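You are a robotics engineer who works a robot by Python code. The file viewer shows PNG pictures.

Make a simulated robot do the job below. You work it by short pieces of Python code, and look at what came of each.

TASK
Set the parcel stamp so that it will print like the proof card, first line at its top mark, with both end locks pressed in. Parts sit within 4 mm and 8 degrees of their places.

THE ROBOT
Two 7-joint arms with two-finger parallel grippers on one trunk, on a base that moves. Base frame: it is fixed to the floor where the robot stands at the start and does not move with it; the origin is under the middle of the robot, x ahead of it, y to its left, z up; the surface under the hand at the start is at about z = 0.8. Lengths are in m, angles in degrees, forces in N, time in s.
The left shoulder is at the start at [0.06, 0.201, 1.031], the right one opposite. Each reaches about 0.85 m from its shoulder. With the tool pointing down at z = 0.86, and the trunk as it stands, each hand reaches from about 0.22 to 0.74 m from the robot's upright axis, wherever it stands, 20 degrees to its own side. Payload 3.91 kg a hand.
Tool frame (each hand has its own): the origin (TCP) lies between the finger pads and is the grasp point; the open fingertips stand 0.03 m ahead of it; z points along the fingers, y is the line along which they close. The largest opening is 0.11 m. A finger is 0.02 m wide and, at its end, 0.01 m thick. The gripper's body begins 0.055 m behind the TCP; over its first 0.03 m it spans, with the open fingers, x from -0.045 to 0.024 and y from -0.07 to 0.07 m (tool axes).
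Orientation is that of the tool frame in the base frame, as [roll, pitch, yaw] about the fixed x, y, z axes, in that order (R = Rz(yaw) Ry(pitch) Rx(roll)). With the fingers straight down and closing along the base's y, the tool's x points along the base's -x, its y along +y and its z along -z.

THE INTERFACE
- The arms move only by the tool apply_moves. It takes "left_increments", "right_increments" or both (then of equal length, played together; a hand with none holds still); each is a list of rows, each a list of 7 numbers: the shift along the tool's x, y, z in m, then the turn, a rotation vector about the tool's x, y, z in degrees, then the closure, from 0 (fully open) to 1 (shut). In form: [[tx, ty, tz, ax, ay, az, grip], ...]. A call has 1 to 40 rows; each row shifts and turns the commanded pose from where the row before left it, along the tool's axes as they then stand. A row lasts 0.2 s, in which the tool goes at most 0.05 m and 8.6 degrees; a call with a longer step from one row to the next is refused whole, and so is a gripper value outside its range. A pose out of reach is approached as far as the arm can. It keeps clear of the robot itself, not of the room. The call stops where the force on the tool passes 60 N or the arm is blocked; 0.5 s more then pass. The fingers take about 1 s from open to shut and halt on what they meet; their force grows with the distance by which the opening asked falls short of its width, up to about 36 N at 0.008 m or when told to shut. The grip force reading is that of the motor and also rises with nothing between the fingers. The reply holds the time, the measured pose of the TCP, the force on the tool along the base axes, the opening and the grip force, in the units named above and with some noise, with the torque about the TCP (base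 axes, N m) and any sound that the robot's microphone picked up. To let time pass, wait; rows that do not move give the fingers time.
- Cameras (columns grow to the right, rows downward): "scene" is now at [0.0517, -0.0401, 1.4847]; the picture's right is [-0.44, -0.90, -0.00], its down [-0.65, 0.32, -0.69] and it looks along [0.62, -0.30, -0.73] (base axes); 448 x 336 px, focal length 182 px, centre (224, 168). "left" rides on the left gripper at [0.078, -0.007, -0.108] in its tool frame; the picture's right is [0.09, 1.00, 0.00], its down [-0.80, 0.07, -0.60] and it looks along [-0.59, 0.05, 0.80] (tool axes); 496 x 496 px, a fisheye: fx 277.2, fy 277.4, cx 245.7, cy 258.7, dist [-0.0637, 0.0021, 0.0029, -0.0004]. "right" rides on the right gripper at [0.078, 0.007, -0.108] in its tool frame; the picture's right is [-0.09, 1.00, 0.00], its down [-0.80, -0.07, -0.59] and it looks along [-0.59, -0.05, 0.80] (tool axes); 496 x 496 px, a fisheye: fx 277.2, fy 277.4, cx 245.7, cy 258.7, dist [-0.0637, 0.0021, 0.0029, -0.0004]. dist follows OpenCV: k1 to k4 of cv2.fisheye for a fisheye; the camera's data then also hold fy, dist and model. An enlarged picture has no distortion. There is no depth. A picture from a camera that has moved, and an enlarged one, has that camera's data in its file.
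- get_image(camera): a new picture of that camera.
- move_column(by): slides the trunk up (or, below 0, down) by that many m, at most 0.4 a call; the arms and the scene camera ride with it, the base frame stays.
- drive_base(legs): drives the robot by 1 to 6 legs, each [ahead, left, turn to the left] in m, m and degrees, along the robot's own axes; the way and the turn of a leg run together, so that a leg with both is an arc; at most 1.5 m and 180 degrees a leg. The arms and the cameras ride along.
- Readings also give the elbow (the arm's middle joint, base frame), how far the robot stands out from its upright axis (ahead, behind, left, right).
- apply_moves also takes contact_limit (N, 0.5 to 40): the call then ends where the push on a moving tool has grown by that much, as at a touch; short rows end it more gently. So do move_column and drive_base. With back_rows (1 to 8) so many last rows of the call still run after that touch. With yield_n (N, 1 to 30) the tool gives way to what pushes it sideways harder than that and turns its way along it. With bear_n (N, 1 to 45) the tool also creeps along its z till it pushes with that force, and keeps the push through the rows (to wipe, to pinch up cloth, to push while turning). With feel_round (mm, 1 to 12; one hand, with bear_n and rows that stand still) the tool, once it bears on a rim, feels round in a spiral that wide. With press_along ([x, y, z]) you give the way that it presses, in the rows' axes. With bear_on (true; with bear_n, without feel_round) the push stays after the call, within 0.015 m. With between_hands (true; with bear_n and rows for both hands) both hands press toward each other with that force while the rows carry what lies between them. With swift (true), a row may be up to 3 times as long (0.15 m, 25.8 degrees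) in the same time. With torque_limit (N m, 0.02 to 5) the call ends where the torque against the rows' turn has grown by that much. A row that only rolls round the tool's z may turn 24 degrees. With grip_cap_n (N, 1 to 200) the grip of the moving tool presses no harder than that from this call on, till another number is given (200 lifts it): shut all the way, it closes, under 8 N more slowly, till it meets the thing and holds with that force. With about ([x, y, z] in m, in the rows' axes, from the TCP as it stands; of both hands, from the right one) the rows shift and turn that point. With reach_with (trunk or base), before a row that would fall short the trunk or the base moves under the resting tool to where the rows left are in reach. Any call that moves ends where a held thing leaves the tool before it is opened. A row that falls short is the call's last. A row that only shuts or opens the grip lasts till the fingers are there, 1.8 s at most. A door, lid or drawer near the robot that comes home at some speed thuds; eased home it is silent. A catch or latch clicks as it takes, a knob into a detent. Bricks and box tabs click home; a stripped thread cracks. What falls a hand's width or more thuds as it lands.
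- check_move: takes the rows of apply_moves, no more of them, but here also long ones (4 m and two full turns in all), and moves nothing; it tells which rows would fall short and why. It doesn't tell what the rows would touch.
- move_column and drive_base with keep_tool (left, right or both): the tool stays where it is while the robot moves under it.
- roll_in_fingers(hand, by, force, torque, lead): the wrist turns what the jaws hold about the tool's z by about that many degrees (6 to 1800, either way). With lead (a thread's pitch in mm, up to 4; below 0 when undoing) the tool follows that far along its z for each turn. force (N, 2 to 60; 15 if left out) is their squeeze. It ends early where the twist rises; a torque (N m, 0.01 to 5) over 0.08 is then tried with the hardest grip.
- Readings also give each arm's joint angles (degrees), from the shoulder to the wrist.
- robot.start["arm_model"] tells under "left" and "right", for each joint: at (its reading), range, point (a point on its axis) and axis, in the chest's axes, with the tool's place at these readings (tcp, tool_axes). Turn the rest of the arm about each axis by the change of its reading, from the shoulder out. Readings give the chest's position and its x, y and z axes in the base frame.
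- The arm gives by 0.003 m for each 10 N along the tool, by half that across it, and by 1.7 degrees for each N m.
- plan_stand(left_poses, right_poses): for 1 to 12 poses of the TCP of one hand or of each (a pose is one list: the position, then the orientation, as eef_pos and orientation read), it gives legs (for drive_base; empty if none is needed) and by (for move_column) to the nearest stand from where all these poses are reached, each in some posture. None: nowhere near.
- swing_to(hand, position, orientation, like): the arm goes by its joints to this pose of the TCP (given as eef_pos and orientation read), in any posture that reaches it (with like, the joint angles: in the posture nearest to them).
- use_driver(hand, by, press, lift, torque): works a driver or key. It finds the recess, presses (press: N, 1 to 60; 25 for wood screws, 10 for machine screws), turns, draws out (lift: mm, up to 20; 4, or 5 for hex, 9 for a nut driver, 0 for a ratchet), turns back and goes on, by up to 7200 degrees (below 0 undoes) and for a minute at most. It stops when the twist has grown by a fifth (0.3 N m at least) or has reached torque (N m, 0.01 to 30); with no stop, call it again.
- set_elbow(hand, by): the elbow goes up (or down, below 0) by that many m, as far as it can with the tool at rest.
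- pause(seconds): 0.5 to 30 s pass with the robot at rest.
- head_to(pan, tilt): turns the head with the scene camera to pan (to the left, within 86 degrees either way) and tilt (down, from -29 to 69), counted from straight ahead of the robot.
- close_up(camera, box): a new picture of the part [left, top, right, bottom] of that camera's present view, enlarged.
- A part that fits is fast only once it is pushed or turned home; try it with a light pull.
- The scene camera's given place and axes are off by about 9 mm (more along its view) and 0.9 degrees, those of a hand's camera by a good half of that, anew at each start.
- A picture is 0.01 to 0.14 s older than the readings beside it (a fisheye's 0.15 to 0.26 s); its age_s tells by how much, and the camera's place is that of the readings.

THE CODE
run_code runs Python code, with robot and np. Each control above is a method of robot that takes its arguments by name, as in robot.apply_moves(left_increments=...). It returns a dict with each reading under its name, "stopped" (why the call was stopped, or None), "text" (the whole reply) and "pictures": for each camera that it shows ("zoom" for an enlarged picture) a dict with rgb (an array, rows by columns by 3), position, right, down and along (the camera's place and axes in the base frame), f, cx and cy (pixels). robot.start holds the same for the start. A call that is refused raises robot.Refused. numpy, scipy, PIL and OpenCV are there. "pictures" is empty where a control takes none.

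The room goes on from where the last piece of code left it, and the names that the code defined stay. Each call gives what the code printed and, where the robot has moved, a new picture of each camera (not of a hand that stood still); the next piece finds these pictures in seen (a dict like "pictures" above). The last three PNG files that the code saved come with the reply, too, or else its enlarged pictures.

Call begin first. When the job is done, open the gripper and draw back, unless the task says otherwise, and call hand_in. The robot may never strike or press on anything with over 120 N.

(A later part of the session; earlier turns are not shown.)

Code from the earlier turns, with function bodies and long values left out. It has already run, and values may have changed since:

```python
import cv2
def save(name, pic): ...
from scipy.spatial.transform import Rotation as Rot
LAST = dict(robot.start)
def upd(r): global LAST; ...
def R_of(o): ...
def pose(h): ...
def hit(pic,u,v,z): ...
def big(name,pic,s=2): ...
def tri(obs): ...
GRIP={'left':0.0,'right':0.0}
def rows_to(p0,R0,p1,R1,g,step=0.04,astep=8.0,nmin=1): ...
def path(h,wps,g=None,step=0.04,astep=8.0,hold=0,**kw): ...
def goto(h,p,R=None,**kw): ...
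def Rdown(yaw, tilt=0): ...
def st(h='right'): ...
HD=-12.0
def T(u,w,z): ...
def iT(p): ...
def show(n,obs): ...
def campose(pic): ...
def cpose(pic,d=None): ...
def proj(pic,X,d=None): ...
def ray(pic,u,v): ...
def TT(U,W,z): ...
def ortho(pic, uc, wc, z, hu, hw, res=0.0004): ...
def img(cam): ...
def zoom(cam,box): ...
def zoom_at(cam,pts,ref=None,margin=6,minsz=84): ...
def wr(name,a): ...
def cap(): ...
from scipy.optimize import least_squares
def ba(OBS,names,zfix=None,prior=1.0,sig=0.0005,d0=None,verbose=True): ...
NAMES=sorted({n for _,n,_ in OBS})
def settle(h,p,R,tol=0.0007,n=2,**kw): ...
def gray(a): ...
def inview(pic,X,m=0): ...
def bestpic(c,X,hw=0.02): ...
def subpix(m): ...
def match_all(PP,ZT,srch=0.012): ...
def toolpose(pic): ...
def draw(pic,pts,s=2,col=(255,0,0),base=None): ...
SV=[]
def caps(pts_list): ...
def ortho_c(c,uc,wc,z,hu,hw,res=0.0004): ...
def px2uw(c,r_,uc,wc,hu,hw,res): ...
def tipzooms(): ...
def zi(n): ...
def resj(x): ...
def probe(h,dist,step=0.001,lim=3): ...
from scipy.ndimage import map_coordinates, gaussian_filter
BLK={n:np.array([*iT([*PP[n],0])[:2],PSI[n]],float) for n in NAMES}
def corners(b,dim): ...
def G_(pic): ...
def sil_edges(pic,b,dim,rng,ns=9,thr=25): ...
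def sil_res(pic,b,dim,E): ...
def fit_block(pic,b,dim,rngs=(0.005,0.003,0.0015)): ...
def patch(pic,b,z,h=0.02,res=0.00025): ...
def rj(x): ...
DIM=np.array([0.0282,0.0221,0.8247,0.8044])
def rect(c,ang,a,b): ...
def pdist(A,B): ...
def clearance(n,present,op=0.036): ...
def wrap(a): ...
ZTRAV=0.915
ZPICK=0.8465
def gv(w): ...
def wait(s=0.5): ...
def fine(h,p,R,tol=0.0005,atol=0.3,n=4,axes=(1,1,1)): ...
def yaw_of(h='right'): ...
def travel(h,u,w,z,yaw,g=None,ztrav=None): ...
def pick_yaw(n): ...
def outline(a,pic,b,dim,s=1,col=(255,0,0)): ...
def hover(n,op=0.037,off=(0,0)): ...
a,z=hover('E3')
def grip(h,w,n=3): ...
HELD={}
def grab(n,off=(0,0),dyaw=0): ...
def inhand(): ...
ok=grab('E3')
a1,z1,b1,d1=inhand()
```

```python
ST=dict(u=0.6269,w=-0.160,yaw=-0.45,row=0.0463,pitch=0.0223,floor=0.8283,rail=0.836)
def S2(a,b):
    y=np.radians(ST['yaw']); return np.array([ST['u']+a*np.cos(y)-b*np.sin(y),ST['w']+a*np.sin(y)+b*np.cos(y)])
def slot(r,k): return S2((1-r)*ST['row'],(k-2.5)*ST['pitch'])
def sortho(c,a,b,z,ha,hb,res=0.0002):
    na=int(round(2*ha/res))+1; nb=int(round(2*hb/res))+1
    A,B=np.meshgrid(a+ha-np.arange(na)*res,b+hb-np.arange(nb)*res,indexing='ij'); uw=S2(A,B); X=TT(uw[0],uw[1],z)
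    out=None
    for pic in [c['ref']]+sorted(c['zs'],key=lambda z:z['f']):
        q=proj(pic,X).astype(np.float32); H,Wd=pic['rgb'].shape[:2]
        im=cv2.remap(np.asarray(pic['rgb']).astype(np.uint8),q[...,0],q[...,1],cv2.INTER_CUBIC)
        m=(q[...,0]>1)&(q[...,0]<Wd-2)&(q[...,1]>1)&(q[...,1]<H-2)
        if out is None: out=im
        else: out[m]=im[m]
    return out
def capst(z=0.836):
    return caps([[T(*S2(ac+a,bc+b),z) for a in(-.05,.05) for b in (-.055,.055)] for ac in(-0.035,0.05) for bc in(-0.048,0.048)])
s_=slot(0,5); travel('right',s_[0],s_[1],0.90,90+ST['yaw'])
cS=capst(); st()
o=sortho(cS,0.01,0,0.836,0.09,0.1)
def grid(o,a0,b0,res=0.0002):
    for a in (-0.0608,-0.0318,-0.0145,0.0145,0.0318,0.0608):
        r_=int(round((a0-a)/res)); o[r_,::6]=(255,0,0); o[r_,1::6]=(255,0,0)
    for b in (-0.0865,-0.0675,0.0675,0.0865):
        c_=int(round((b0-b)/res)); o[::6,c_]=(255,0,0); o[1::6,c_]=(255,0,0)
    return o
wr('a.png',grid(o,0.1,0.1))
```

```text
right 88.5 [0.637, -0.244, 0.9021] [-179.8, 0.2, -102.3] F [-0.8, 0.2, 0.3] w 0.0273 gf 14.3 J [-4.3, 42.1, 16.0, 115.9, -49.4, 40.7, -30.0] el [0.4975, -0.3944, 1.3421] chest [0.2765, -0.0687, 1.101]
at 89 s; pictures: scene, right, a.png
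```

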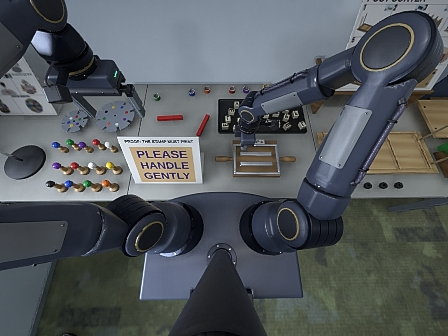

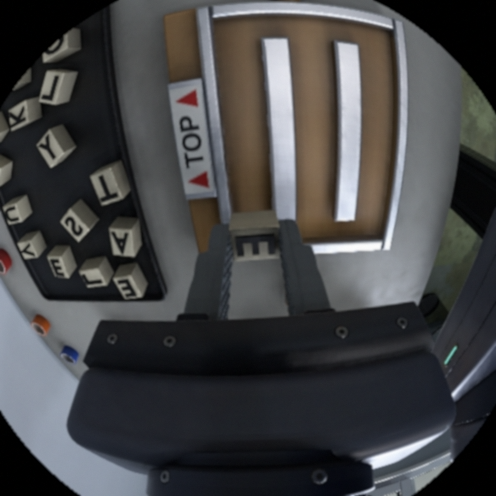

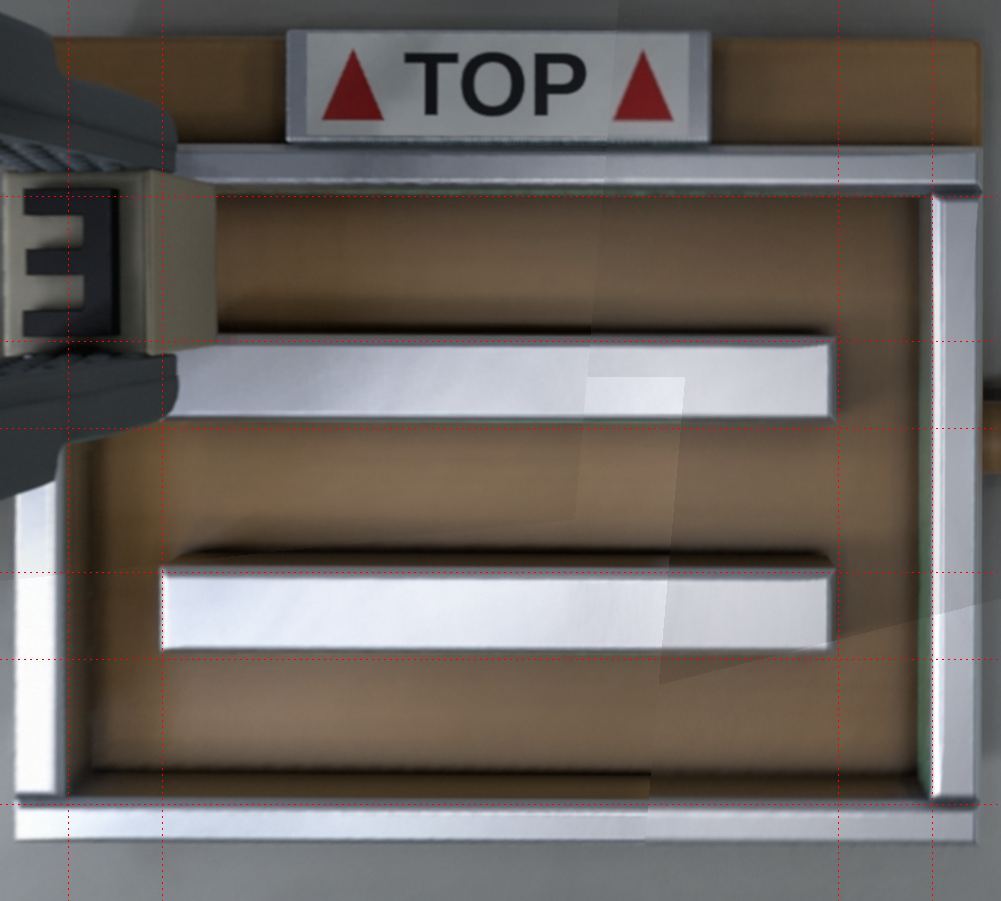

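```python
SD=dict(ch=0.0292,row=0.0463,dl=0.0675,fl=0.0865,z=0.835)
PLACED={}
def Fch(pic):
    if 'F' not in pic:
        a=gaussian_filter(np.asarray(pic['rgb']).astype(np.float32),(0.8,0.8,0))
        pic['F']=(a[...,2]-a[...,0])/(a[...,2]+a[...,0]+20); pic['B']=a[...,2]
    return pic['F']
def boxpts(p,R,lo,hi): return np.array([p+R@np.array([x,y,z]) for x in(lo[0],hi[0]) for y in(lo[1],hi[1]) for z in(lo[2],hi[2])])
def occl(ref,wd,held=True,extra=()):
    # occlusion mask in the whole fisheye picture
    m=np.zeros(ref['rgb'].shape[:2],np.uint8); p,R=toolpose(ref); H=[]
    for s in(-1,1):
        H.append(boxpts(p,R,(-0.011,s*wd/2,0.005),(0.011,s*(wd/2+0.012),0.031)))
        H.append(boxpts(p,R,(-0.012,s*wd/2,-0.055),(0.012,s*(wd/2+0.021),0.013)))
    if held: H.append(boxpts(p,R,(-0.0135,-0.0145,0.019),(0.0135,0.0145,0.045)))
    for n,b in PLACED.items(): H.append(corners(b,[0.030,0.025,ST['floor']+0.0215,0.835]))
    H+=list(extra)
    for P in H:
        q=proj(ref,P); cv2.fillConvexPoly(m,cv2.convexHull(np.round(q).astype(np.int32)),1)
    m[298:]=1
    yy,xx=np.mgrid[:496,:496]; m[np.hypot(xx-248,yy-258)>262]=1
    return cv2.dilate(m,np.ones((3,3),np.uint8))
def edge_samples():
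    h=SD['ch']/2; r=SD['row']; E=[]   # (a,b,normal from steel to wood,id)
    for b in np.arange(-0.062,0.0621,0.004):
        E+=[(r-h,b,(1,0),0),(h,b,(-1,0),1),(-h,b,(1,0),2),(-r+h,b,(-1,0),3)]
    for b in np.arange(-0.080,0.0801,0.004):
        E+=[(r+h,b,(-1,0),4),(-r-h,b,(1,0),5)]
    for a in np.arange(-0.054,0.0541,0.003):
        E+=[(a,SD['fl'],(0,-1),6),(a,-SD['fl'],(0,1),7)]
    for a0 in(r/2,-r/2):
        for da in np.arange(-0.005,0.0051,0.00125): E+=[(a0+da,SD['dl'],(0,1),8),(a0+da,-SD['dl'],(0,-1),9)]
    return E
def stamp_edges(c,wd,held=True,rng=0.0035,extra=()):
    m=occl(c['ref'],wd,held,extra); out=[]; ss=np.arange(-rng-0.001,rng+0.00101,0.0001)
    for a,b,nn,eid in edge_samples():
        uw=S2(a+ss*nn[0],b+ss*nn[1]); X=TT(uw[0],uw[1],SD['z'])
        q=np.round(proj(c['ref'],X[20:-20:10])).astype(int)
        if q.min()<0 or q.max()>495 or m[q[:,1],q[:,0]].any(): continue
        zs=[z for z in c['zs'] if inview(z,X[[0,-1]],3)]
        if not zs: continue
        z=max(zs,key=lambda z:z['f']); q=proj(z,X); f=map_coordinates(Fch(z),[q[:,1],q[:,0]],order=1)
        dg=f[:-8]-f[8:]; k=np.argmax(dg[6:-6])+6
        if f[max(k-5,0)]<-0.02 or f[min(k+13,len(f)-1)]>-0.08 or dg[k]<0.05: continue
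        lo,hi=k-4,k+5; wgt=np.clip(dg[lo:hi]-0.5*dg[k],0,None); kk=(np.arange(lo,hi)*wgt).sum()/wgt.sum()
        out.append((a,b,nn[0],nn[1],eid,ss[0]+(kk+4)*0.0001))
    return np.array(out)
def fit_stamp(c,wd,held=True,verbose=True,extra=()):
    E=stamp_edges(c,wd,held,extra=extra)
    def res(x): return np.r_[((x[0]-x[2]*E[:,1])*E[:,2]+(x[1]+x[2]*E[:,0])*E[:,3]-E[:,5])*1000,x[2]*600,x[0]*50,x[1]*50]
    x=np.zeros(3)
    for fs in(1.0,0.3): x=least_squares(res,x,loss='cauchy',f_scale=fs,x_scale=[.001,.001,.01]).x
    r_=res(x)[:-3]
    if verbose: print('stamp da,db mm',(x[:2]*1000).round(2),'dyaw',round(np.degrees(x[2]),2),{int(i):(int((E[:,4]==i).sum()),round(float(np.median(-r_[E[:,4]==i])),2)) for i in np.unique(E[:,4])})
    return x,E,r_
fit_stamp(cS,0.0273)
for i,c_ in enumerate(SV): fit_stamp(c_,0.033 if i==0 else 0.11,False)
```

```text
stamp da,db mm [0.93 0.61] dyaw -0.27 {0: (29, 0.74), 1: (32, 0.14), 2: (32, 0.37), 3: (32, 0.16), 4: (26, 0.74), 5: (39, -0.01), 6: (16, -0.02), 7: (15, 2.08), 8: (9, 1.0), 9: (18, 0.44)}
stamp da,db mm [1.09 1.97] dyaw -0.01 {0: (25, 0.11), 1: (32, 1.09), 2: (15, 0.19), 3: (23, 0.38), 4: (1, 3.36), 5: (31, 0.15), 6: (19, 1.28), 7: (37, 0.17), 8: (9, -0.09), 9: (17, 0.67)}
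stamp da,db mm [ 1.27 -0.64] dyaw -0.07 {0: (27, 0.28), 1: (27, 0.63), 2: (25, 0.25), 3: (28, 0.3), 4: (16, 0.06), 5: (31, 0.04), 9: (18, 0.0)}
stamp da,db mm [ 0.74 -0.5 ] dyaw -0.19 {0: (32, 0.27), 1: (30, 0.31), 2: (32, 0.14), 3: (12, 0.12), 4: (39, 0.31), 5: (41, 0.12), 6: (36, -0.04), 7: (3, 0.39), 8: (18, 0.72), 9: (18, 0.31)}
stamp da,db mm [ 0.38 -0.42] dyaw -0.21 {0: (31, 0.02), 1: (30, 1.53), 2: (32, 0.18), 3: (32, 0.63), 5: (41, 0.0), 6: (20, 0.05), 7: (12, 3.29), 8: (18, 0.77), 9: (18, 0.13)}
stamp da,db mm [-0.26  0.37] dyaw -0.27 {0: (32, 0.24), 1: (25, 0.96), 2: (32, 0.3), 3: (32, 0.59), 4: (17, 0.4), 5: (40, -0.02), 6: (19, -0.09), 8: (18, 1.15), 9: (18, 0.4)}
at 89 s; pictures: none, as the robot has not moved
```

```python
ST['u']+=0.0007; ST['yaw']-=0.17; ST['w']+=0.0002
x,_,_=fit_stamp(cS,0.0273)
ZL=0.8374
def lab(c,a,b,ha,hb,res=0.0002): return sortho(c,a,b,ZL,ha,hb,res)[...,1].astype(np.float32)
LF=[(0.0812,0.029,0.0088,0.0075),(0.0812,-0.029,0.0088,0.0075),(0.0812,0.0105,0.0085,0.0095),(0.0812,-0.0095,0.0085,0.0095)]
LT=[lab(cS,a+x[0]-x[2]*b,b+x[1]+x[2]*a,ha,hb) for a,b,ha,hb in LF]
def fit_label(c,wd,held=True):
    m=occl(c['ref'],wd,held); out=[]
    for (a,b,ha,hb),t in zip(LF,LT):
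        P=np.array([T(*S2(a+i*ha*0.9,b+j*hb*0.9),ZL) for i in(-1,0,1) for j in(-1,0,1)]); q=np.round(proj(c['ref'],P)).astype(int)
        if q.min()<0 or q.max()>495 or m[q[:,1],q[:,0]].any(): continue
        if not any(inview(z,P,5) for z in c['zs']): continue
        mx,cc,rr=subpix(cv2.matchTemplate(lab(c,a,b,ha+0.004,hb+0.004),t,cv2.TM_CCOEFF_NORMED))
        if mx>0.9: out.append((a,b,0.004-rr*0.0002,0.004-cc*0.0002))
    return np.array(out).reshape(-1,4)
for c_,wd,h in [(cS,0.0273,True)]+[(c_,0.033 if i==0 else 0.11,False) for i,c_ in enumerate(SV)]:
    x_,_,_=fit_stamp(c_,wd,h); L=fit_label(c_,wd,h)
    print('   cam',iT(c_['ref']['position']),'label-edges',[((l[2]-x_[0]+x_[2]*l[1])*1000).round(2) for l in L],[((l[3]-x_[1]-x_[2]*l[0])*1000).round(2) for l in L])
wr('a.png',np.hstack([t[:80,:75] for t in LT]).astype(np.uint8))
```

```text
stamp da,db mm [0.27 0.44] dyaw -0.01 {0: (29, 0.75), 1: (32, 0.17), 2: (32, 0.36), 3: (32, 0.2), 4: (26, 0.85), 5: (39, 0.01), 6: (15, -0.02), 7: (14, 2.04), 8: (9, 1.03), 9: (18, 0.52)}
stamp da,db mm [0.27 0.44] dyaw -0.01 {0: (29, 0.75), 1: (32, 0.17), 2: (32, 0.36), 3: (32, 0.2), 4: (26, 0.85), 5: (39, 0.01), 6: (15, -0.02), 7: (14, 2.04), 8: (9, 1.03), 9: (18, 0.52)}
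   cam [ 0.6654 -0.183   1.0098] label-edges [np.float64(-0.0), np.float64(-0.0), np.float64(-0.0), np.float64(-0.0)] [np.float64(-0.0), np.float64(-0.0), np.float64(-0.0), np.float64(0.0)]
stamp da,db mm [0.46 1.82] dyaw 0.0 {0: (23, 0.03), 1: (32, 1.16), 2: (17, 0.22), 3: (23, 0.47), 4: (1, 3.16), 5: (31, 0.17), 6: (19, 1.42), 7: (37, 0.14), 8: (9, -0.13), 9: (17, 0.72)}
   cam [ 0.6272 -0.2459  1.0663] label-edges [np.float64(-1.14), np.float64(-1.34), np.float64(-1.26), np.float64(-1.28)] [np.float64(-1.23), np.float64(-0.71), np.float64(-1.13), np.float64(-0.93)]
stamp da,db mm [ 0.61 -0.81] dyaw 0.01 {0: (27, 0.26), 1: (27, 0.6), 2: (25, 0.26), 3: (28, 0.31), 4: (16, 0.11), 5: (32, 0.05), 9: (18, 0.0)}
   cam [ 0.6266 -0.1738  1.0961] label-edges [np.float64(-0.7), np.float64(-0.78), np.float64(-0.74), np.float64(-0.74)] [np.float64(0.39), np.float64(0.62), np.float64(0.42), np.float64(0.51)]
stamp da,db mm [ 0.04 -0.73] dyaw -0.01 {0: (32, 0.26), 1: (31, 0.3), 2: (32, 0.11), 3: (14, 0.12), 4: (39, 0.33), 5: (41, 0.14), 6: (33, -0.03), 7: (3, 0.49), 8: (18, 0.73), 9: (18, 0.27)}
   cam [ 0.522  -0.152   1.0792] label-edges [np.float64(-0.67), np.float64(-0.83), np.float64(-0.76), np.float64(-0.77)] [np.float64(0.22), np.float64(0.47), np.float64(0.24), np.float64(0.34)]
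stamp da,db mm [-0.31 -0.63] dyaw -0.02 {0: (31, 0.03), 1: (31, 1.57), 2: (32, 0.18), 3: (32, 0.68), 5: (41, 0.01), 6: (19, 0.05), 7: (12, 3.29), 8: (18, 0.78), 9: (18, 0.13)}
   cam [ 0.6252 -0.1523  1.0928] label-edges [] []
stamp da,db mm [-0.97  0.1 ] dyaw -0.1 {0: (32, 0.25), 1: (29, 0.94), 2: (32, 0.32), 3: (32, 0.58), 4: (17, 0.42), 5: (40, -0.01), 6: (17, -0.11), 8: (18, 1.22), 9: (18, 0.32)}
   cam [ 0.6406 -0.0805  1.0705] label-edges [np.float64(-0.67), np.float64(-0.76), np.float64(-0.7), np.float64(-0.69)] [np.float64(0.5), np.float64(0.67), np.float64(0.49), np.float64(0.55)]
at 89 s; pictures: a.png
```

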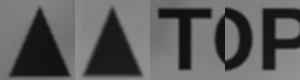

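```python
def capst2():
    wait(0.6); ref=img('right'); zs=[]
    groups=[[T(*S2(0.0812+a,b),ZL) for a in(-.016,.016) for b in (-.043,.043)]]
    groups+=[[T(*S2(a,bc+b),0.835) for a in(-.066,.066) for b in (-.05,.05)] for bc in(-0.043,0.043)]
    for pts in groups:
        try: zs.append(zoom_at('right',pts,ref))
        except Exception as e: pass
    return dict(ref=ref,zs=zs)
def stamp_off(c,wd=0.0273,held=True,verbose=False):
    x,E,r_=fit_stamp(c,wd,held,verbose=verbose); L=fit_label(c,wd,held)
    e=x[:2].copy(); l=None
    if len(L):
        l=np.array([np.median(L[:,2])+0.0004,np.median(L[:,3])])
        o=np.array([0.6*l[0]+0.4*e[0],0.8*l[1]+0.2*e[1]]) if np.abs(l-e).max()<0.0015 else l
    else: o=e
    return o,'edges %s (n=%d, yaw %.2f) label %s (%d)'%((e*1000).round(2),len(E),np.degrees(x[2]),None if l is None else (l*1000).round(2),len(L))
def iS(uw):
    y=np.radians(ST['yaw']); d=np.array(uw[:2])-[ST['u'],ST['w']]; return np.array([d[0]*np.cos(y)+d[1]*np.sin(y),-d[0]*np.sin(y)+d[1]*np.cos(y)])
def blockbot():
    p,R=pose('right'); return p+R@np.array([HELD['x'],0,HELD['dz']])
def dS(a,b,z=0): return T(*(S2(a,b)-S2(0,0)),z)
def look(verbose=True):
    c=capst2(); o,txt=stamp_off(c); bb=blockbot(); ab=iS(iT(bb))-o
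    if verbose: print('  block a,b',(ab*1000).round(2),'bottom z %.4f'%bb[2],txt,'ori',LAST['right_orientation'],'F',LAST.get('right_mean force'))
    return ab,bb[2],c,o
Rpl=Rdown(HD+90+ST['yaw']); tgt=np.array([ST['row'],2.5*ST['pitch']])
ab,zb,c_,o_=look()
for zt in (0.848,0.843,0.840,0.8385):
    goto('right',pose('right')[0]+dS(*(tgt-ab),zt-zb),Rpl,step=0.004,contact_limit=6); ab,zb,c_,o_=look()
print(tgt)
a1,z1,b1,d1=inhand(); wr('a.png',cv2.resize(a1,None,fx=2,fy=2))
```

```text
block a,b [45.21 54.79] bottom z 0.8595 edges [0.51 0.22] (n=239, yaw 0.00) label [0.6  0.44] (4) ori [-179.8, 0.2, -102.3] F [-0.09, 0.26, -0.02]
  block a,b [46.95 58.67] bottom z 0.8468 edges [ 0.85 -0.41] (n=218, yaw -0.17) label [ 1.34 -0.18] (4) ori [179.9, 0.1, -102.8] F [-0.01, 0.02, 0.02]
  block a,b [47.41 54.99] bottom z 0.8419 edges [0.04 0.72] (n=228, yaw -0.01) label [0.65 0.47] (4) ori [179.9, 0.1, -102.8] F [-0.01, -0.07, -0.24]
  block a,b [45.56 53.17] bottom z 0.8400 edges [0.91 0.3 ] (n=223, yaw 0.02) label [0.94 0.61] (4) ori [179.9, -0.4, -102.2] F [0.08, -0.09, 0.42]
  block a,b [48.6  58.07] bottom z 0.8393 edges [-0.88 -0.18] (n=215, yaw -0.01) label [-0.35  0.01] (4) ori [-179.6, 0.1, -102.8] F [0.25, -0.16, -0.14]
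[0.0463 0.0558]
at 95 s; pictures: scene, right, a.png
```

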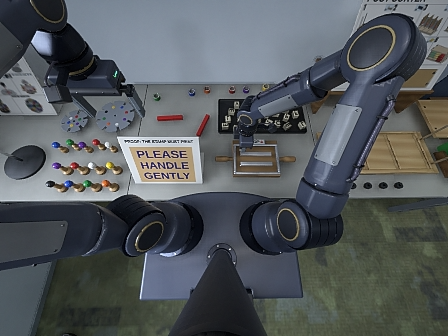

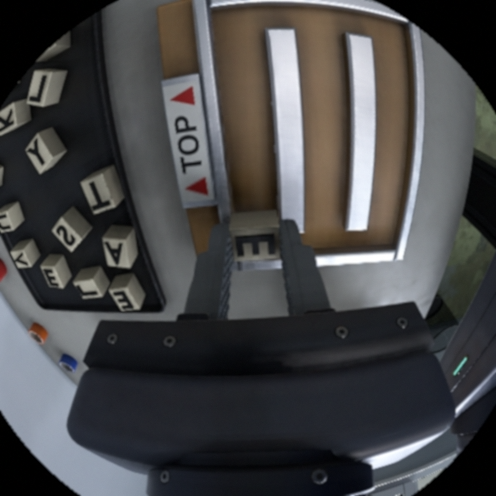

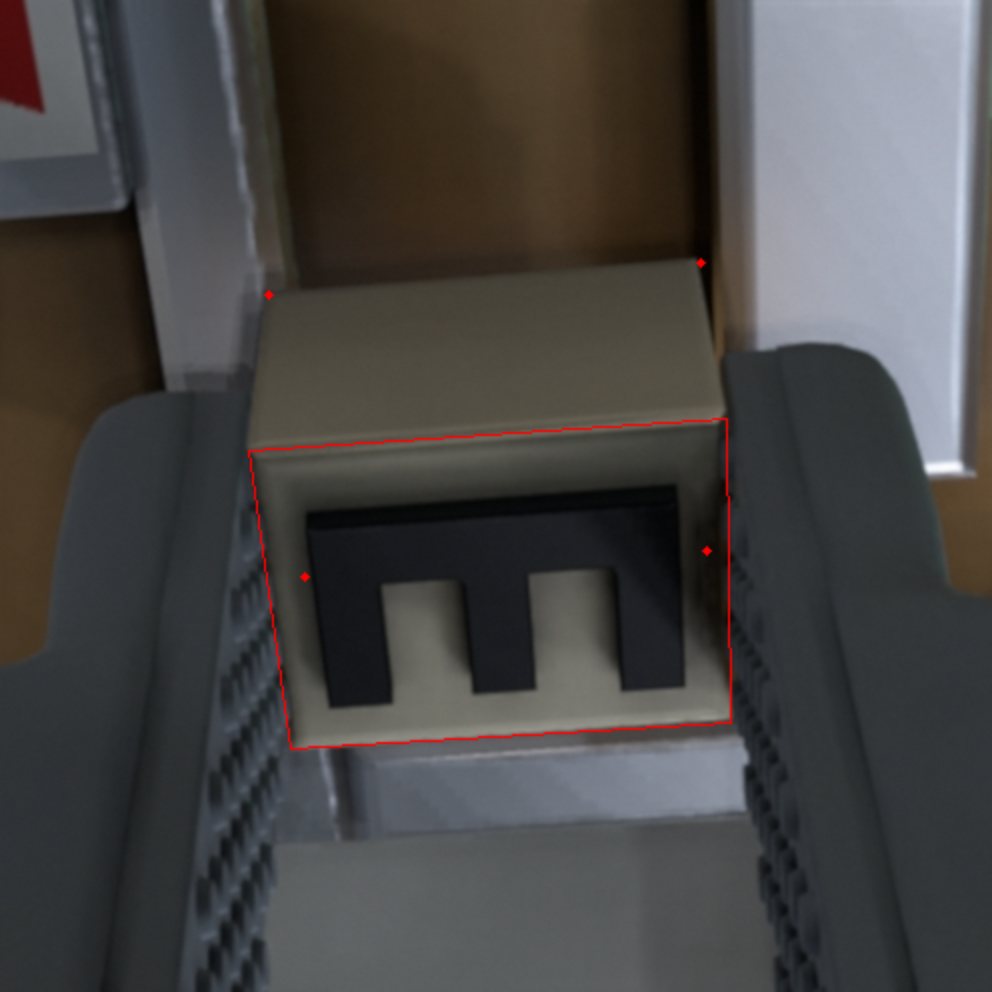

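```python
def nudge(d,n=1,h='right',hold=0,**kw):
    R=pose(h)[1]; t=R.T@np.array(d)/n
    r=upd(robot.apply_moves(**{h+'_increments':[[*map(float,t),0,0,0,GRIP[h]]]*n+[[0,0,0,0,0,0,GRIP[h]]]*hold},**kw))
    if r['stopped']: print('STOPPED',r['stopped'])
    return r
def rd():
    bb=blockbot(); return np.r_[iS(iT(bb))*1000,bb[2]*1000].round(2)
nudge([0,0,0.006],2); wait(); print(rd(),LAST['right_joint angles'])
cum=np.zeros(3)
for d in [(0,0,0)]*2+[(0,-.5,0)]*7+[(0,.5,0)]*7+[(-.5,0,0)]*7+[(.5,0,0)]*7:
    cum+=d; nudge(dS(d[0]/1000,d[1]/1000,d[2]/1000)); r1=rd(); wait(); print(cum,r1,rd(),LAST['right_orientation'],LAST['right_joint angles'])
```

```text
[ 47.32  57.57 845.5 ] [-5.2, 44.2, 14.3, 115.5, -51.2, 38.8, -27.9]
[0. 0. 0.] [ 47.32  57.57 845.4 ] [ 47.22  57.55 845.4 ] [-179.6, 0.1, -102.6] [-5.2, 44.2, 14.3, 115.5, -51.2, 38.8, -27.9]
[0. 0. 0.] [ 47.32  57.57 845.4 ] [ 47.32  57.57 845.4 ] [-179.6, 0.1, -102.7] [-5.2, 44.2, 14.3, 115.5, -51.2, 38.8, -27.9]
[ 0.  -0.5  0. ] [ 47.88  57.39 845.5 ] [ 47.85  57.49 845.5 ] [-179.6, 0.1, -102.7] [-5.2, 44.1, 14.3, 115.6, -51.1, 38.8, -28.0]
[ 0. -1.  0.] [ 47.79  56.86 845.  ] [ 47.69  56.84 845.4 ] [-179.6, 0.1, -102.7] [-5.1, 44.1, 14.3, 115.6, -51.2, 38.7, -28.0]
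[ 0.  -1.5  0. ] [ 48.46  56.6  844.  ] [ 48.46  56.6  844.  ] [-179.6, 0.1, -102.7] [-4.9, 44.0, 14.3, 115.5, -51.1, 38.8, -28.3]
[ 0. -2.  0.] [ 48.46  56.6  844.  ] [ 48.46  56.6  844.  ] [-179.6, 0.1, -102.7] [-4.9, 44.0, 14.3, 115.5, -51.1, 38.8, -28.3]
[ 0.  -2.5  0. ] [ 47.25  55.61 844.8 ] [ 47.15  55.59 844.7 ] [-179.6, 0.1, -102.7] [-4.9, 44.1, 14.2, 115.6, -51.2, 38.7, -28.3]
[ 0. -3.  0.] [ 47.15  55.59 844.8 ] [ 47.15  55.59 844.8 ] [-179.6, 0.1, -102.7] [-4.9, 44.1, 14.2, 115.6, -51.2, 38.7, -28.3]
[ 0.  -3.5  0. ] [ 47.12  54.35 845.8 ] [ 47.34  54.3  845.8 ] [-179.6, 0.1, -102.7] [-4.8, 43.9, 14.2, 115.8, -51.3, 38.6, -28.2]
[ 0. -3.  0.] [ 47.58  55.07 843.9 ] [ 47.48  55.05 843.8 ] [-179.6, 0.1, -102.7] [-4.8, 44.1, 14.2, 115.6, -51.3, 38.6, -28.3]
[ 0.  -2.5  0. ] [ 47.46  55.14 844.  ] [ 47.41  55.34 844.3 ] [-179.6, 0.1, -102.7] [-4.9, 44.0, 14.2, 115.6, -51.2, 38.7, -28.2]
[ 0. -2.  0.] [ 47.29  55.42 844.4 ] [ 47.16  56.   845.4 ] [-179.6, 0.1, -102.7] [-4.9, 44.0, 14.3, 115.6, -51.2, 38.7, -28.2]
[ 0.  -1.5  0. ] [ 47.56  57.42 845.4 ] [ 47.56  57.42 845.4 ] [-179.6, 0.1, -102.7] [-5.1, 44.0, 14.3, 115.6, -51.1, 38.8, -28.1]
[ 0. -1.  0.] [ 47.56  57.42 845.4 ] [ 47.56  57.42 845.4 ] [-179.6, 0.1, -102.7] [-5.1, 44.0, 14.3, 115.6, -51.1, 38.8, -28.1]
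[ 0.  -0.5  0. ] [ 47.54  57.52 845.5 ] [ 47.47  57.81 845.8 ] [-179.6, 0.1, -102.7] [-5.2, 44.0, 14.4, 115.6, -51.0, 38.9, -28.1]
[0. 0. 0.] [ 47.77  57.88 845.2 ] [ 47.76  57.88 845.2 ] [-179.6, 0.1, -102.6] [-5.2, 44.1, 14.3, 115.6, -51.1, 38.8, -28.0]
[-0.5  0.   0. ] [ 45.98  58.5  846.2 ] [ 46.08  58.53 846.2 ] [-179.6, 0.1, -102.7] [-5.3, 44.0, 14.3, 115.8, -51.1, 38.8, -27.8]
[-1.  0.  0.] [ 46.08  58.53 846.2 ] [ 46.08  58.53 846.2 ] [-179.6, 0.1, -102.7] [-5.3, 44.0, 14.3, 115.8, -51.1, 38.8, -27.8]
[-1.5  0.   0. ] [ 46.08  58.53 846.2 ] [ 46.08  58.53 846.2 ] [-179.6, 0.1, -102.7] [-5.3, 44.0, 14.3, 115.8, -51.1, 38.8, -27.8]
[-2.  0.  0.] [ 44.27  57.92 845.6 ] [ 44.37  57.94 845.6 ] [-179.6, 0.1, -102.6] [-5.5, 44.0, 14.2, 116.0, -51.3, 38.6, -27.5]
[-2.5  0.   0. ] [ 44.39  57.84 845.6 ] [ 44.39  57.84 845.6 ] [-179.6, 0.1, -102.7] [-5.5, 44.0, 14.2, 116.0, -51.3, 38.6, -27.5]
[-3.  0.  0.] [ 44.39  57.84 845.6 ] [ 44.39  57.84 845.6 ] [-179.6, 0.1, -102.7] [-5.5, 44.0, 14.2, 116.0, -51.3, 38.6, -27.5]
[-3.5  0.   0. ] [ 43.35  57.91 846.5 ] [ 43.57  57.86 846.5 ] [-179.6, 0.1, -102.7] [-5.6, 43.9, 14.2, 116.2, -51.3, 38.5, -27.3]
[-3.  0.  0.] [ 45.83  57.34 845.8 ] [ 45.72  57.42 845.8 ] [-179.6, 0.1, -102.7] [-5.5, 44.0, 14.2, 116.0, -51.3, 38.5, -27.5]
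[-2.5  0.   0. ] [ 45.72  57.42 845.8 ] [ 45.72  57.42 845.8 ] [-179.6, 0.1, -102.6] [-5.5, 44.0, 14.2, 116.0, -51.3, 38.5, -27.5]
[-2.  0.  0.] [ 45.72  57.42 845.8 ] [ 45.72  57.42 845.8 ] [-179.6, 0.1, -102.6] [-5.5, 44.0, 14.2, 116.0, -51.3, 38.5, -27.5]
[-1.5  0.   0. ] [ 45.39  57.96 845.9 ] [ 45.2   57.92 845.8 ] [-179.6, 0.1, -102.7] [-5.4, 44.0, 14.2, 115.8, -51.2, 38.6, -27.6]
[-1.  0.  0.] [ 45.19  57.92 845.8 ] [ 45.2   57.92 845.8 ] [-179.6, 0.1, -102.7] [-5.4, 44.0, 14.2, 115.8, -51.2, 38.6, -27.6]
[-0.5  0.   0. ] [ 47.22  58.47 844.8 ] [ 47.13  58.45 844.8 ] [-179.6, 0.1, -102.7] [-5.5, 44.2, 14.2, 115.6, -51.2, 38.7, -27.7]
[0. 0. 0.] [ 46.17  58.14 844.8 ] [ 46.17  58.14 844.8 ] [-179.6, 0.1, -102.7] [-5.3, 44.2, 14.3, 115.5, -51.1, 38.8, -27.9]
at 123 s; pictures: scene, right
```

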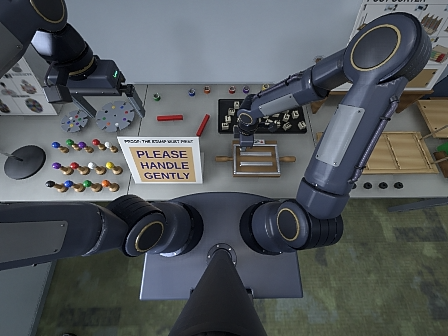

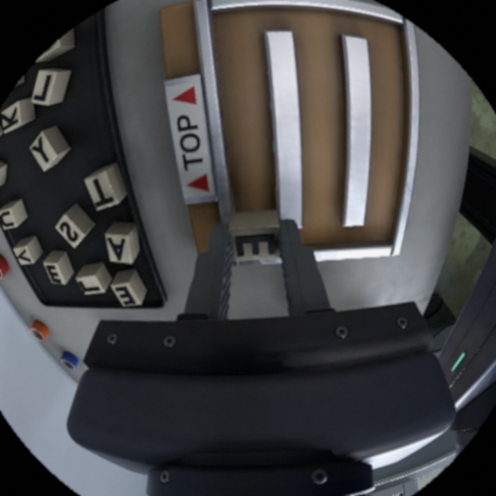

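```python
CMD={h:pose(h) for h in('left','right')}
CMD['right']=(CMD['right'][0]+dS(0.0011,-0.0004,0.0004),CMD['right'][1])
def path(h,wps,g=None,step=0.04,astep=8.0,hold=0,quiet=False,**kw):
    p,R=CMD[h]
    if g is None: g=GRIP[h]
    GRIP[h]=g
    rows=[];ps=[(p,R)]
    for wp in wps:
        p1=np.array(wp[0],float); R1=R if wp[1] is None else wp[1]
        rows+=rows_to(p,R,p1,R1,g,wp[2] if len(wp)>2 else step,astep)
        p,R=p1,R1
    rows+=[[0,0,0,0,0,0,g]]*hold
    for r_ in rows:
        a,B=ps[-1]; ps.append((a+B@np.array(r_[:3]),B@Rot.from_rotvec(r_[3:6],degrees=True).as_matrix()))
    done=0
    while done<len(rows):
        r=upd(robot.apply_moves(**{h+'_increments':rows[done:done+40]},**kw))
        if r['stopped']:
            if not quiet: print('STOPPED',r['stopped'])
            import re
            m=re.search(r'row (\d+)',r['stopped']); k=min(done+int(m.group(1)),len(rows)) if m else len(rows)
            a,b=ps[k-1][0],ps[k][0]; q=pose(h)[0]; d=b-a
            CMD[h]=((a+d*((q-a)@d)/(d@d)) if d@d>1e-12 else a,ps[k][1])
            return r
        done+=40
    CMD[h]=(p,R)
    return r
def shift(d,h='right',R=None,**kw): return goto(h,CMD[h][0]+np.array(d),R,**kw)
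def travel(h,u,w,z,yaw,g=None,ztrav=None):
    zt=ztrav or ZTRAV
    p,R=CMD[h]; q=iT(p); y0=yaw_of(h); wps=[]
    if p[2]<zt-0.003: wps.append((T(q[0],q[1],zt),R,0.03))
    wps.append((T((q[0]+u)/2,(q[1]+w)/2,max(zt,z)),Rdown(HD+(y0+yaw)/2),0.035))
    wps.append((T(u,w,max(zt,z)),Rdown(HD+yaw),0.035))
    if z<zt: wps.append((T(u,w,z),Rdown(HD+yaw),0.015))
    return path(h,wps,g=g,hold=1)
def cmdab():
    p,R=CMD['right']; bb=p+R@np.array([HELD['x'],0,HELD['dz']]); return iS(iT(bb)),bb[2]
goto('right',CMD['right'][0],Rpl)
ab,zb=cmdab(); shift(dS(*(tgt-ab),0.842-zb),step=0.003); ab,zb,c_,o_=look()
for i in range(3):
    e=tgt-ab
    if abs(e[0])<0.0005 and abs(e[1])<0.001: break
    shift(dS(*(0.5*e),-0.001),contact_limit=6); ab,zb,c_,o_=look()
print('cmd',cmdab())
r=shift([0,0,0.8265-cmdab()[1]],step=0.0012,contact_limit=6); ab,zb,c_,o_=look(); st()
a1,z1,b1,d1=inhand(); wr('a.png',cv2.resize(a1,None,fx=2,fy=2))
```

```text
block a,b [44.65 55.47] bottom z 0.8408 edges [0.94 0.75] (n=225, yaw -0.01) label [0.7  1.09] (4) ori [179.8, -0.1, -102.8] F [0.15, -0.2, -0.23]
  block a,b [47.34 55.43] bottom z 0.8421 edges [-0.35  0.51] (n=215, yaw -0.07) label [-0.1  0.9] (4) ori [179.8, -0.1, -102.8] F [0.01, 0.06, -0.02]
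  block a,b [44.93 55.93] bottom z 0.8404 edges [ 0.58 -0.26] (n=212, yaw -0.16) label [ 0.89 -0.06] (4) ori [179.8, -0.1, -102.8] F [0.28, -0.29, 0.2]
  block a,b [48.41 56.27] bottom z 0.8394 edges [0.47 0.36] (n=223, yaw 0.00) label [0.42 0.62] (4) ori [179.8, -0.1, -102.8] F [0.25, -0.02, -0.32]
cmd (array([0.0473, 0.056 ]), np.float64(0.839))
  block a,b [46.18 56.32] bottom z 0.8289 edges [1.11 0.5 ] (n=221, yaw 0.10) label [1.25 0.58] (4) ori [179.7, 0.1, -102.8] F [-0.52, 0.93, 1.82]
right 131.6 [0.6393, -0.2427, 0.8715] [179.7, 0.1, -102.8] F [-1.7, 0.8, 1.2] w 0.0273 gf 14.1 J [-5.1, 46.7, 12.8, 115.1, -52.6, 36.9, -27.3] el [0.5158, -0.3883, 1.3255] chest [0.2764, -0.0685, 1.101]
at 132 s; pictures: scene, right, a.png
```

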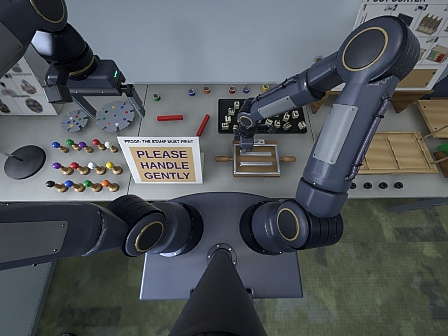

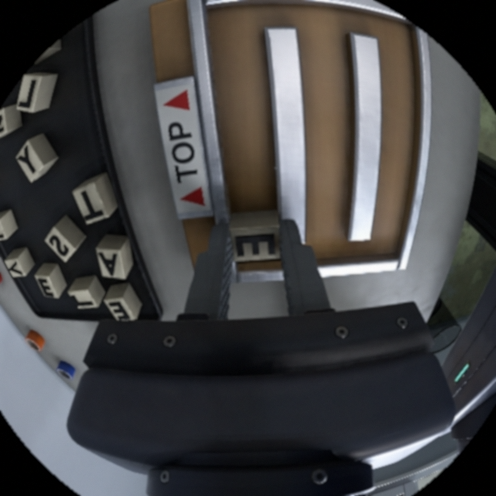

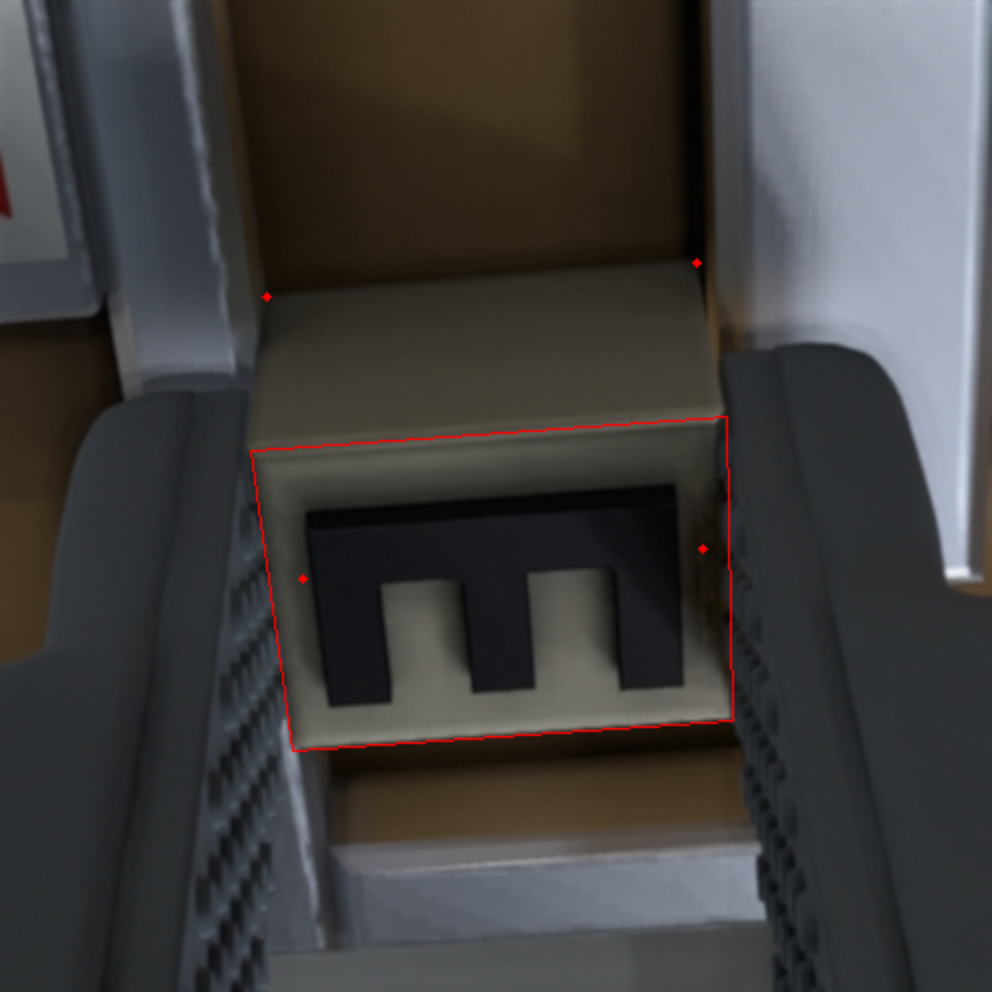

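```python
GL={'E3':patch(z,BLK['E3'],DIM[2]+0.0015,h=0.014,res=0.0002)}
def release():
    grip('right',0.0345,4); wait(0.5)
    r=shift([0,0,0.02],step=0.004,contact_limit=8)
    shift([0,0,0.02],step=0.02)
release(); PLACED['E3']=np.array([*S2(ab[0],ab[1]),ST['yaw']])
def survey(names=None,show=True):
    wait(0.6); c=capst2(); wd=LAST['right_gripper_width']; o,txt=stamp_off(c,wd,False); print('survey',txt)
    zg=ST['floor']+0.0203+0.0015; out={}
    sv=dict(PLACED); PLACED.clear(); m=occl(c['ref'],wd,False); PLACED.update(sv)
    for n in (names or PLACED):
        a,b=iS(PLACED[n])+o
        P=np.array([T(*S2(a+i*0.011,b+j*0.009),zg) for i in(-1,0,1) for j in(-1,0,1)]); q=np.round(proj(c['ref'],P)).astype(int)
        if q.min()<0 or q.max()>495 or m[q[:,1],q[:,0]].any(): continue
        t=gray(GL[n])[8:-7,22:-21]; s=gray(sortho(c,a,b,zg,0.0124+0.004,0.0096+0.004))
        mx,cc,rr=subpix(cv2.matchTemplate(s,t,cv2.TM_CCOEFF_NORMED))
        ab_=np.array([a+0.004-rr*0.0002,b+0.004-cc*0.0002])-o; out[n]=ab_
        print('   ',n,(ab_*1000).round(2),round(mx,2),end=';')
        if mx>0.8: PLACED[n]=np.array([*S2(*ab_),ST['yaw']])
    print()
    return c,o,out
c_,o_,_=survey(); wr('a.png',sortho(c_,0.01+o_[0],o_[1],0.8486,0.09,0.1,0.00025))
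```

```text
survey edges [-0.15 -0.78] (n=233, yaw -0.19) label [-0.   -0.45] (4)
    E3 [46.9  56.41] 0.94;
at 138 s; pictures: scene, right, a.png
```

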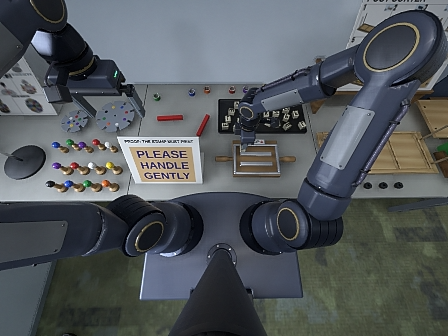

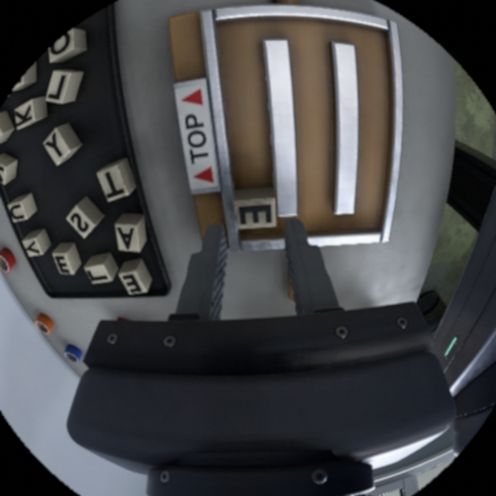

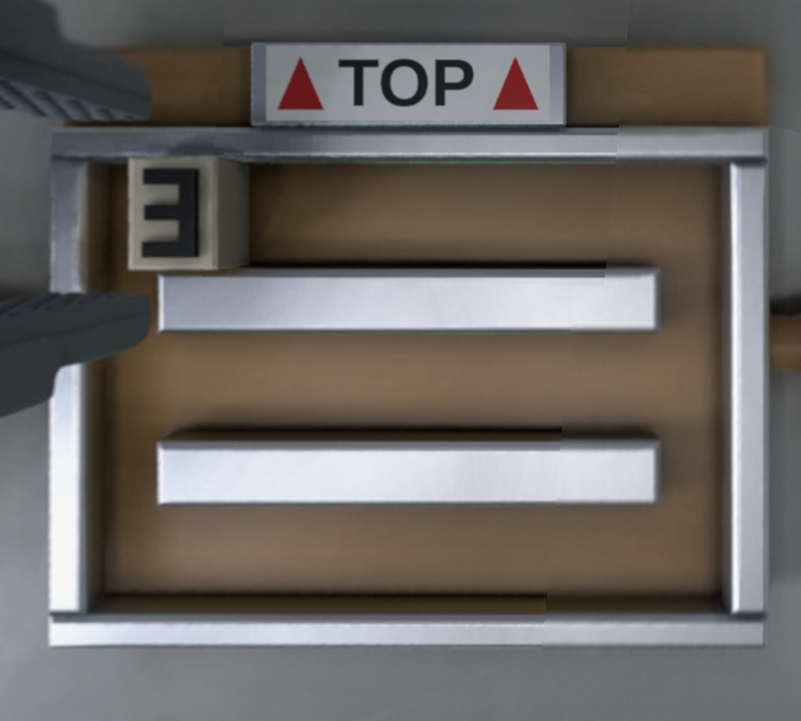

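```python
def hover(n,op=0.037):
    yaw,py=pick_yaw(n); b=BLK[n]
    travel('right',b[0],b[1],0.875,yaw,g=gv(op)); wait(0.8)
    z=zoom_at('right',corners(b,DIM),margin=25)
    b2,e_,k=fit_block(z,b,DIM,rngs=(0.004,0.002,0.0012))
    print(n,'yaw',round(yaw,1),'place',py,'fit shift',((b2-b)*[1000,1000,1]).round(2),round(e_,2),k,'w',LAST['right_gripper_width'])
    a=outline(np.asarray(z['rgb']).astype(np.uint8).copy(),z,b2,DIM)
    if k>=20 and np.linalg.norm((b2-b)[:2])<0.005 and abs(b2[2]-b[2])<5: BLK[n]=b2
    else: print('fit not used')
    GL[n]=patch(z,BLK[n],DIM[2]+0.0015,h=0.014,res=0.0002)
    return a,z
def sym(z,n):
    t=patch(z,BLK[n],DIM[2]+0.0015,h=0.015,res=0.00006); g=gray(t); m=g<(np.percentile(g[60:-60,90:-90],10)+np.percentile(g[60:-60,90:-90],90))/2
    from scipy.ndimage import label
    m[:35]=0;m[-35:]=0;m[:,:75]=0;m[:,-75:]=0
    lb,k=label(m); m=lb==np.argmax(np.bincount(lb.ravel())[1:])+1
    ys,xs=np.nonzero(m); y0,y1,x0,x1=ys.min(),ys.max(),xs.min(),xs.max(); c=m[y0:y1+1,x0:x1+1]; H=c.shape[0]
    ext=lambda a:(np.ptp(np.nonzero(a.any(0))[0])*0.06).round(2)
    print(n,'size',np.array(c.shape)*0.06,'upper width',ext(c[:int(H*.42)]),'lower width',ext(c[-int(H*.42):]),'centroid above centre mm',((H-1)/2-np.nonzero(c)[0].mean())*0.06)
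    ov=np.zeros(t.shape,np.uint8); ov[y0:y1+1,x0:x1+1,0]=c*255; ov[y0:y1+1,x0:x1+1,1]=c[::-1,::-1]*255
    return np.hstack([t,ov])
a,z=hover('S'); wr('a.png',sym(z,'S'))
```

```text
S yaw 29.1 place 90 fit shift [ 2.49 -0.43 -0.29] 0.1 54 w 0.0371
S size [23.34 13.92] upper width 13.08 lower width 13.8 centroid above centre mm -0.32279037596956695
at 141 s; pictures: scene, right, a.png
```

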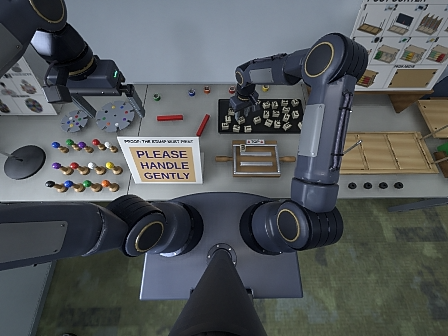

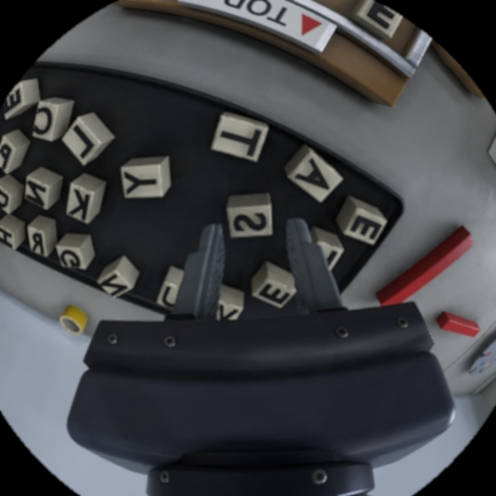

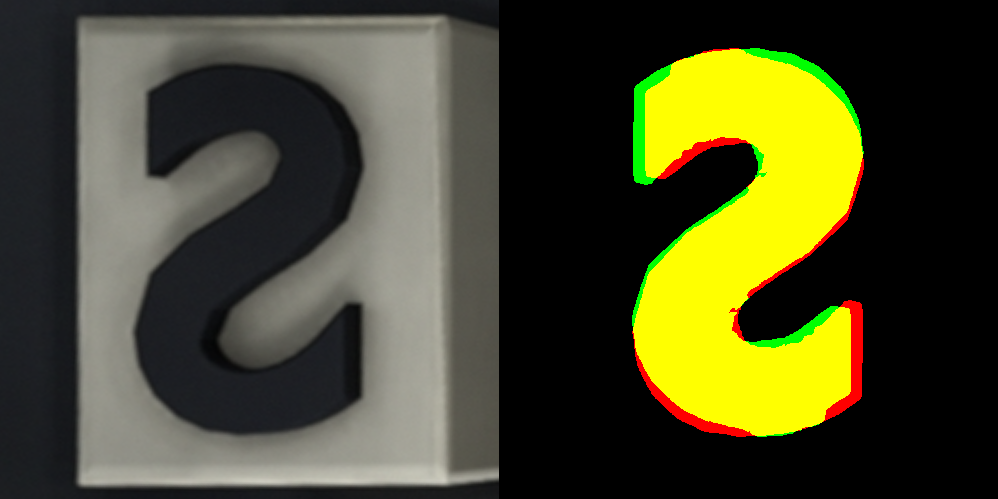

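```python
def held_model(ref,x=None):
    p,Rt=toolpose(ref); dim=DIM.copy(); dim[3]=p[2]-HELD['dz']; dim[2]=dim[3]+0.0203
    c=iT(p+Rt@np.array([HELD['x'] if x is None else x,0,HELD['dz']-0.01])); return np.array([c[0],c[1],yaw_of()-HELD['py']]),dim
def measure_x():
    ref=img('right'); b,dim=held_model(ref); z=zoom_at('right',corners(b,dim),ref,margin=25); p,Rt=toolpose(ref); ex=iT(Rt[:,0])[:2]
    for rng in(0.003,0.0012):
        b,dim=held_model(ref); E=[e for e in sil_edges(z,b,dim,rng,ns=15,thr=18) if abs(e[4][1])>0.9 and 0.2<e[2]<0.8]
        if len(E)<6: print('no in-hand edges'); break
        s=least_squares(lambda x:sil_res(z,b+[*(ex*x[0]),0],dim,E),[0.],loss='cauchy',f_scale=0.3,x_scale=0.001); HELD['x']+=s.x[0]
    b,dim=held_model(ref); r_=sil_res(z,b,dim,E); near=np.array([e[4][1]<0 for e in E])
    print('  in hand x %.2f dz %.2f'%(HELD['x']*1000,HELD['dz']*1000),'res near/far',[(int(m.sum()),round(float(np.median(r_[m])),2)) for m in(near,~near) if m.any()])
    return outline(np.asarray(z['rgb']).astype(np.uint8).copy(),z,b,dim)
def grab(n,off=(0,0),dyaw=0,zp=ZPICK):
    yaw,py=pick_yaw(n); b=BLK[n]; R=Rdown(HD+yaw+dyaw)
    c=T(b[0],b[1],0)+R@np.array([off[0],off[1],0])
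    goto('right',c+[0,0,0.861],R,step=0.008); wait(0.5)
    e=(c-pose('right')[0])*[1,1,0]
    r=goto('right',CMD['right'][0]*[1,1,0]+0.4*e+[0,0,zp],None,step=0.003,contact_limit=6)
    if r['stopped']: st(); return False
    wait(0.5); ez=zp-pose('right')[0][2]
    if abs(ez)>0.0012: shift([0,0,0.6*ez],contact_limit=6); wait(0.5)
    print('  at pick: err',(iT(pose('right')[0]-c-[0,0,zp])*1000).round(1))
    grip('right',0.0,4); wait(0.6); p,Rt=pose('right')
    HELD.update(n=n,py=py,dz=p[2]-DIM[3],x=float((Rt.T@(T(b[0],b[1],p[2])-p))[0]))
    print('  gripped w',LAST['right_gripper_width'],'gf',LAST['right_grip_force'],'F',LAST['right_mean force'],'x0 %.2f'%(HELD['x']*1000))
    return 0.026<LAST['right_gripper_width']<0.029 or dyaw!=0
def bring(tgt,boff):
    yaw=HELD['py']+ST['yaw']; R=Rdown(HD+yaw)
    shift([0,0,0.03],step=0.01)
    tp=T(*S2(tgt[0]+OFF[HELD['py']][0],tgt[1]+boff+OFF[HELD['py']][1]),0.855)-R@np.array([HELD['x'],0,HELD['dz']]); q=iT(tp)
    travel('right',q[0],q[1],q[2],yaw)
    ab,zb,c_,o=look()
    if abs(LAST['right_gripper_width']-0.0273)>0.0012: print('width changed',LAST['right_gripper_width']); return False
    # aim the command at the seen stamp
    ca,cz=cmdab(); want=tgt+[0,boff]
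    shift(dS(*(0.5*(want+o-ca)+0.5*(want-ab)),0.8415-cz),step=0.003,contact_limit=6); ab,zb,c_,o2=look()
    ca,cz=cmdab(); e=0.6*(want+(o+o2)/2-ca)+0.4*(want-ab)
    shift(dS(*e,-0.001),contact_limit=6)
    return True
def lower():
    r=shift([0,0,0.8270-cmdab()[1]],step=0.0012,contact_limit=6); ab,zb,c_,o=look()
    return ab,zb
def slide(tgt,ab,sgn,n=6):
    # sgn: direction of travel along the row
    for i in range(n):
        e=(tgt[1]-ab[1])*sgn
        if -0.0008<e<0.00045: break
        d=sgn*(np.clip(0.6*e,0.0005,0.002) if e>0 else 0.5*e)
        shift(dS(0,d),step=0.001,contact_limit=8); ab,zb,c_,o=look()
    return ab
OFF={90:np.array([0.0005,0.0003]),-90:np.array([-0.0008,0.0003])}
def tg(r,k): return np.array([(1-r)*ST['row'],(k-2.5)*ST['pitch']])
ok=grab('S'); ih=measure_x(); wr('a.png',ih)
if ok and bring(tg(0,4),-0.0035):
    ab,zb=lower(); wr('b.png',inhand()[0])
```

```text
at pick: err [-0.  -0.2 -0.9]
  gripped w 0.027 gf 13.1 F [0.31, -0.54, 2.21] x0 1.09
  in hand x 0.94 dz 42.30 res near/far [(12, -0.13), (12, -0.15)]
  block a,b [45.1  31.11] bottom z 0.8563 edges [0.79 1.75] (n=217, yaw -0.01) label [1.1  0.81] (4) ori [179.9, 0.1, -102.5] F [-0.01, -0.33, -0.32]
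  block a,b [48.2  29.94] bottom z 0.8416 edges [-0.13  1.39] (n=228, yaw 0.00) label [-0.63 -0.37] (3) ori [179.9, 0.1, -102.5] F [0.21, 0.01, -0.22]
  block a,b [44.62 29.09] bottom z 0.8284 edges [0.63 0.42] (n=194, yaw -0.01) label [0.85 0.5 ] (3) ori [180.0, 0.1, -102.5] F [0.49, 0.53, 1.49]
at 158 s; pictures: scene, right, a.png, b.png
```

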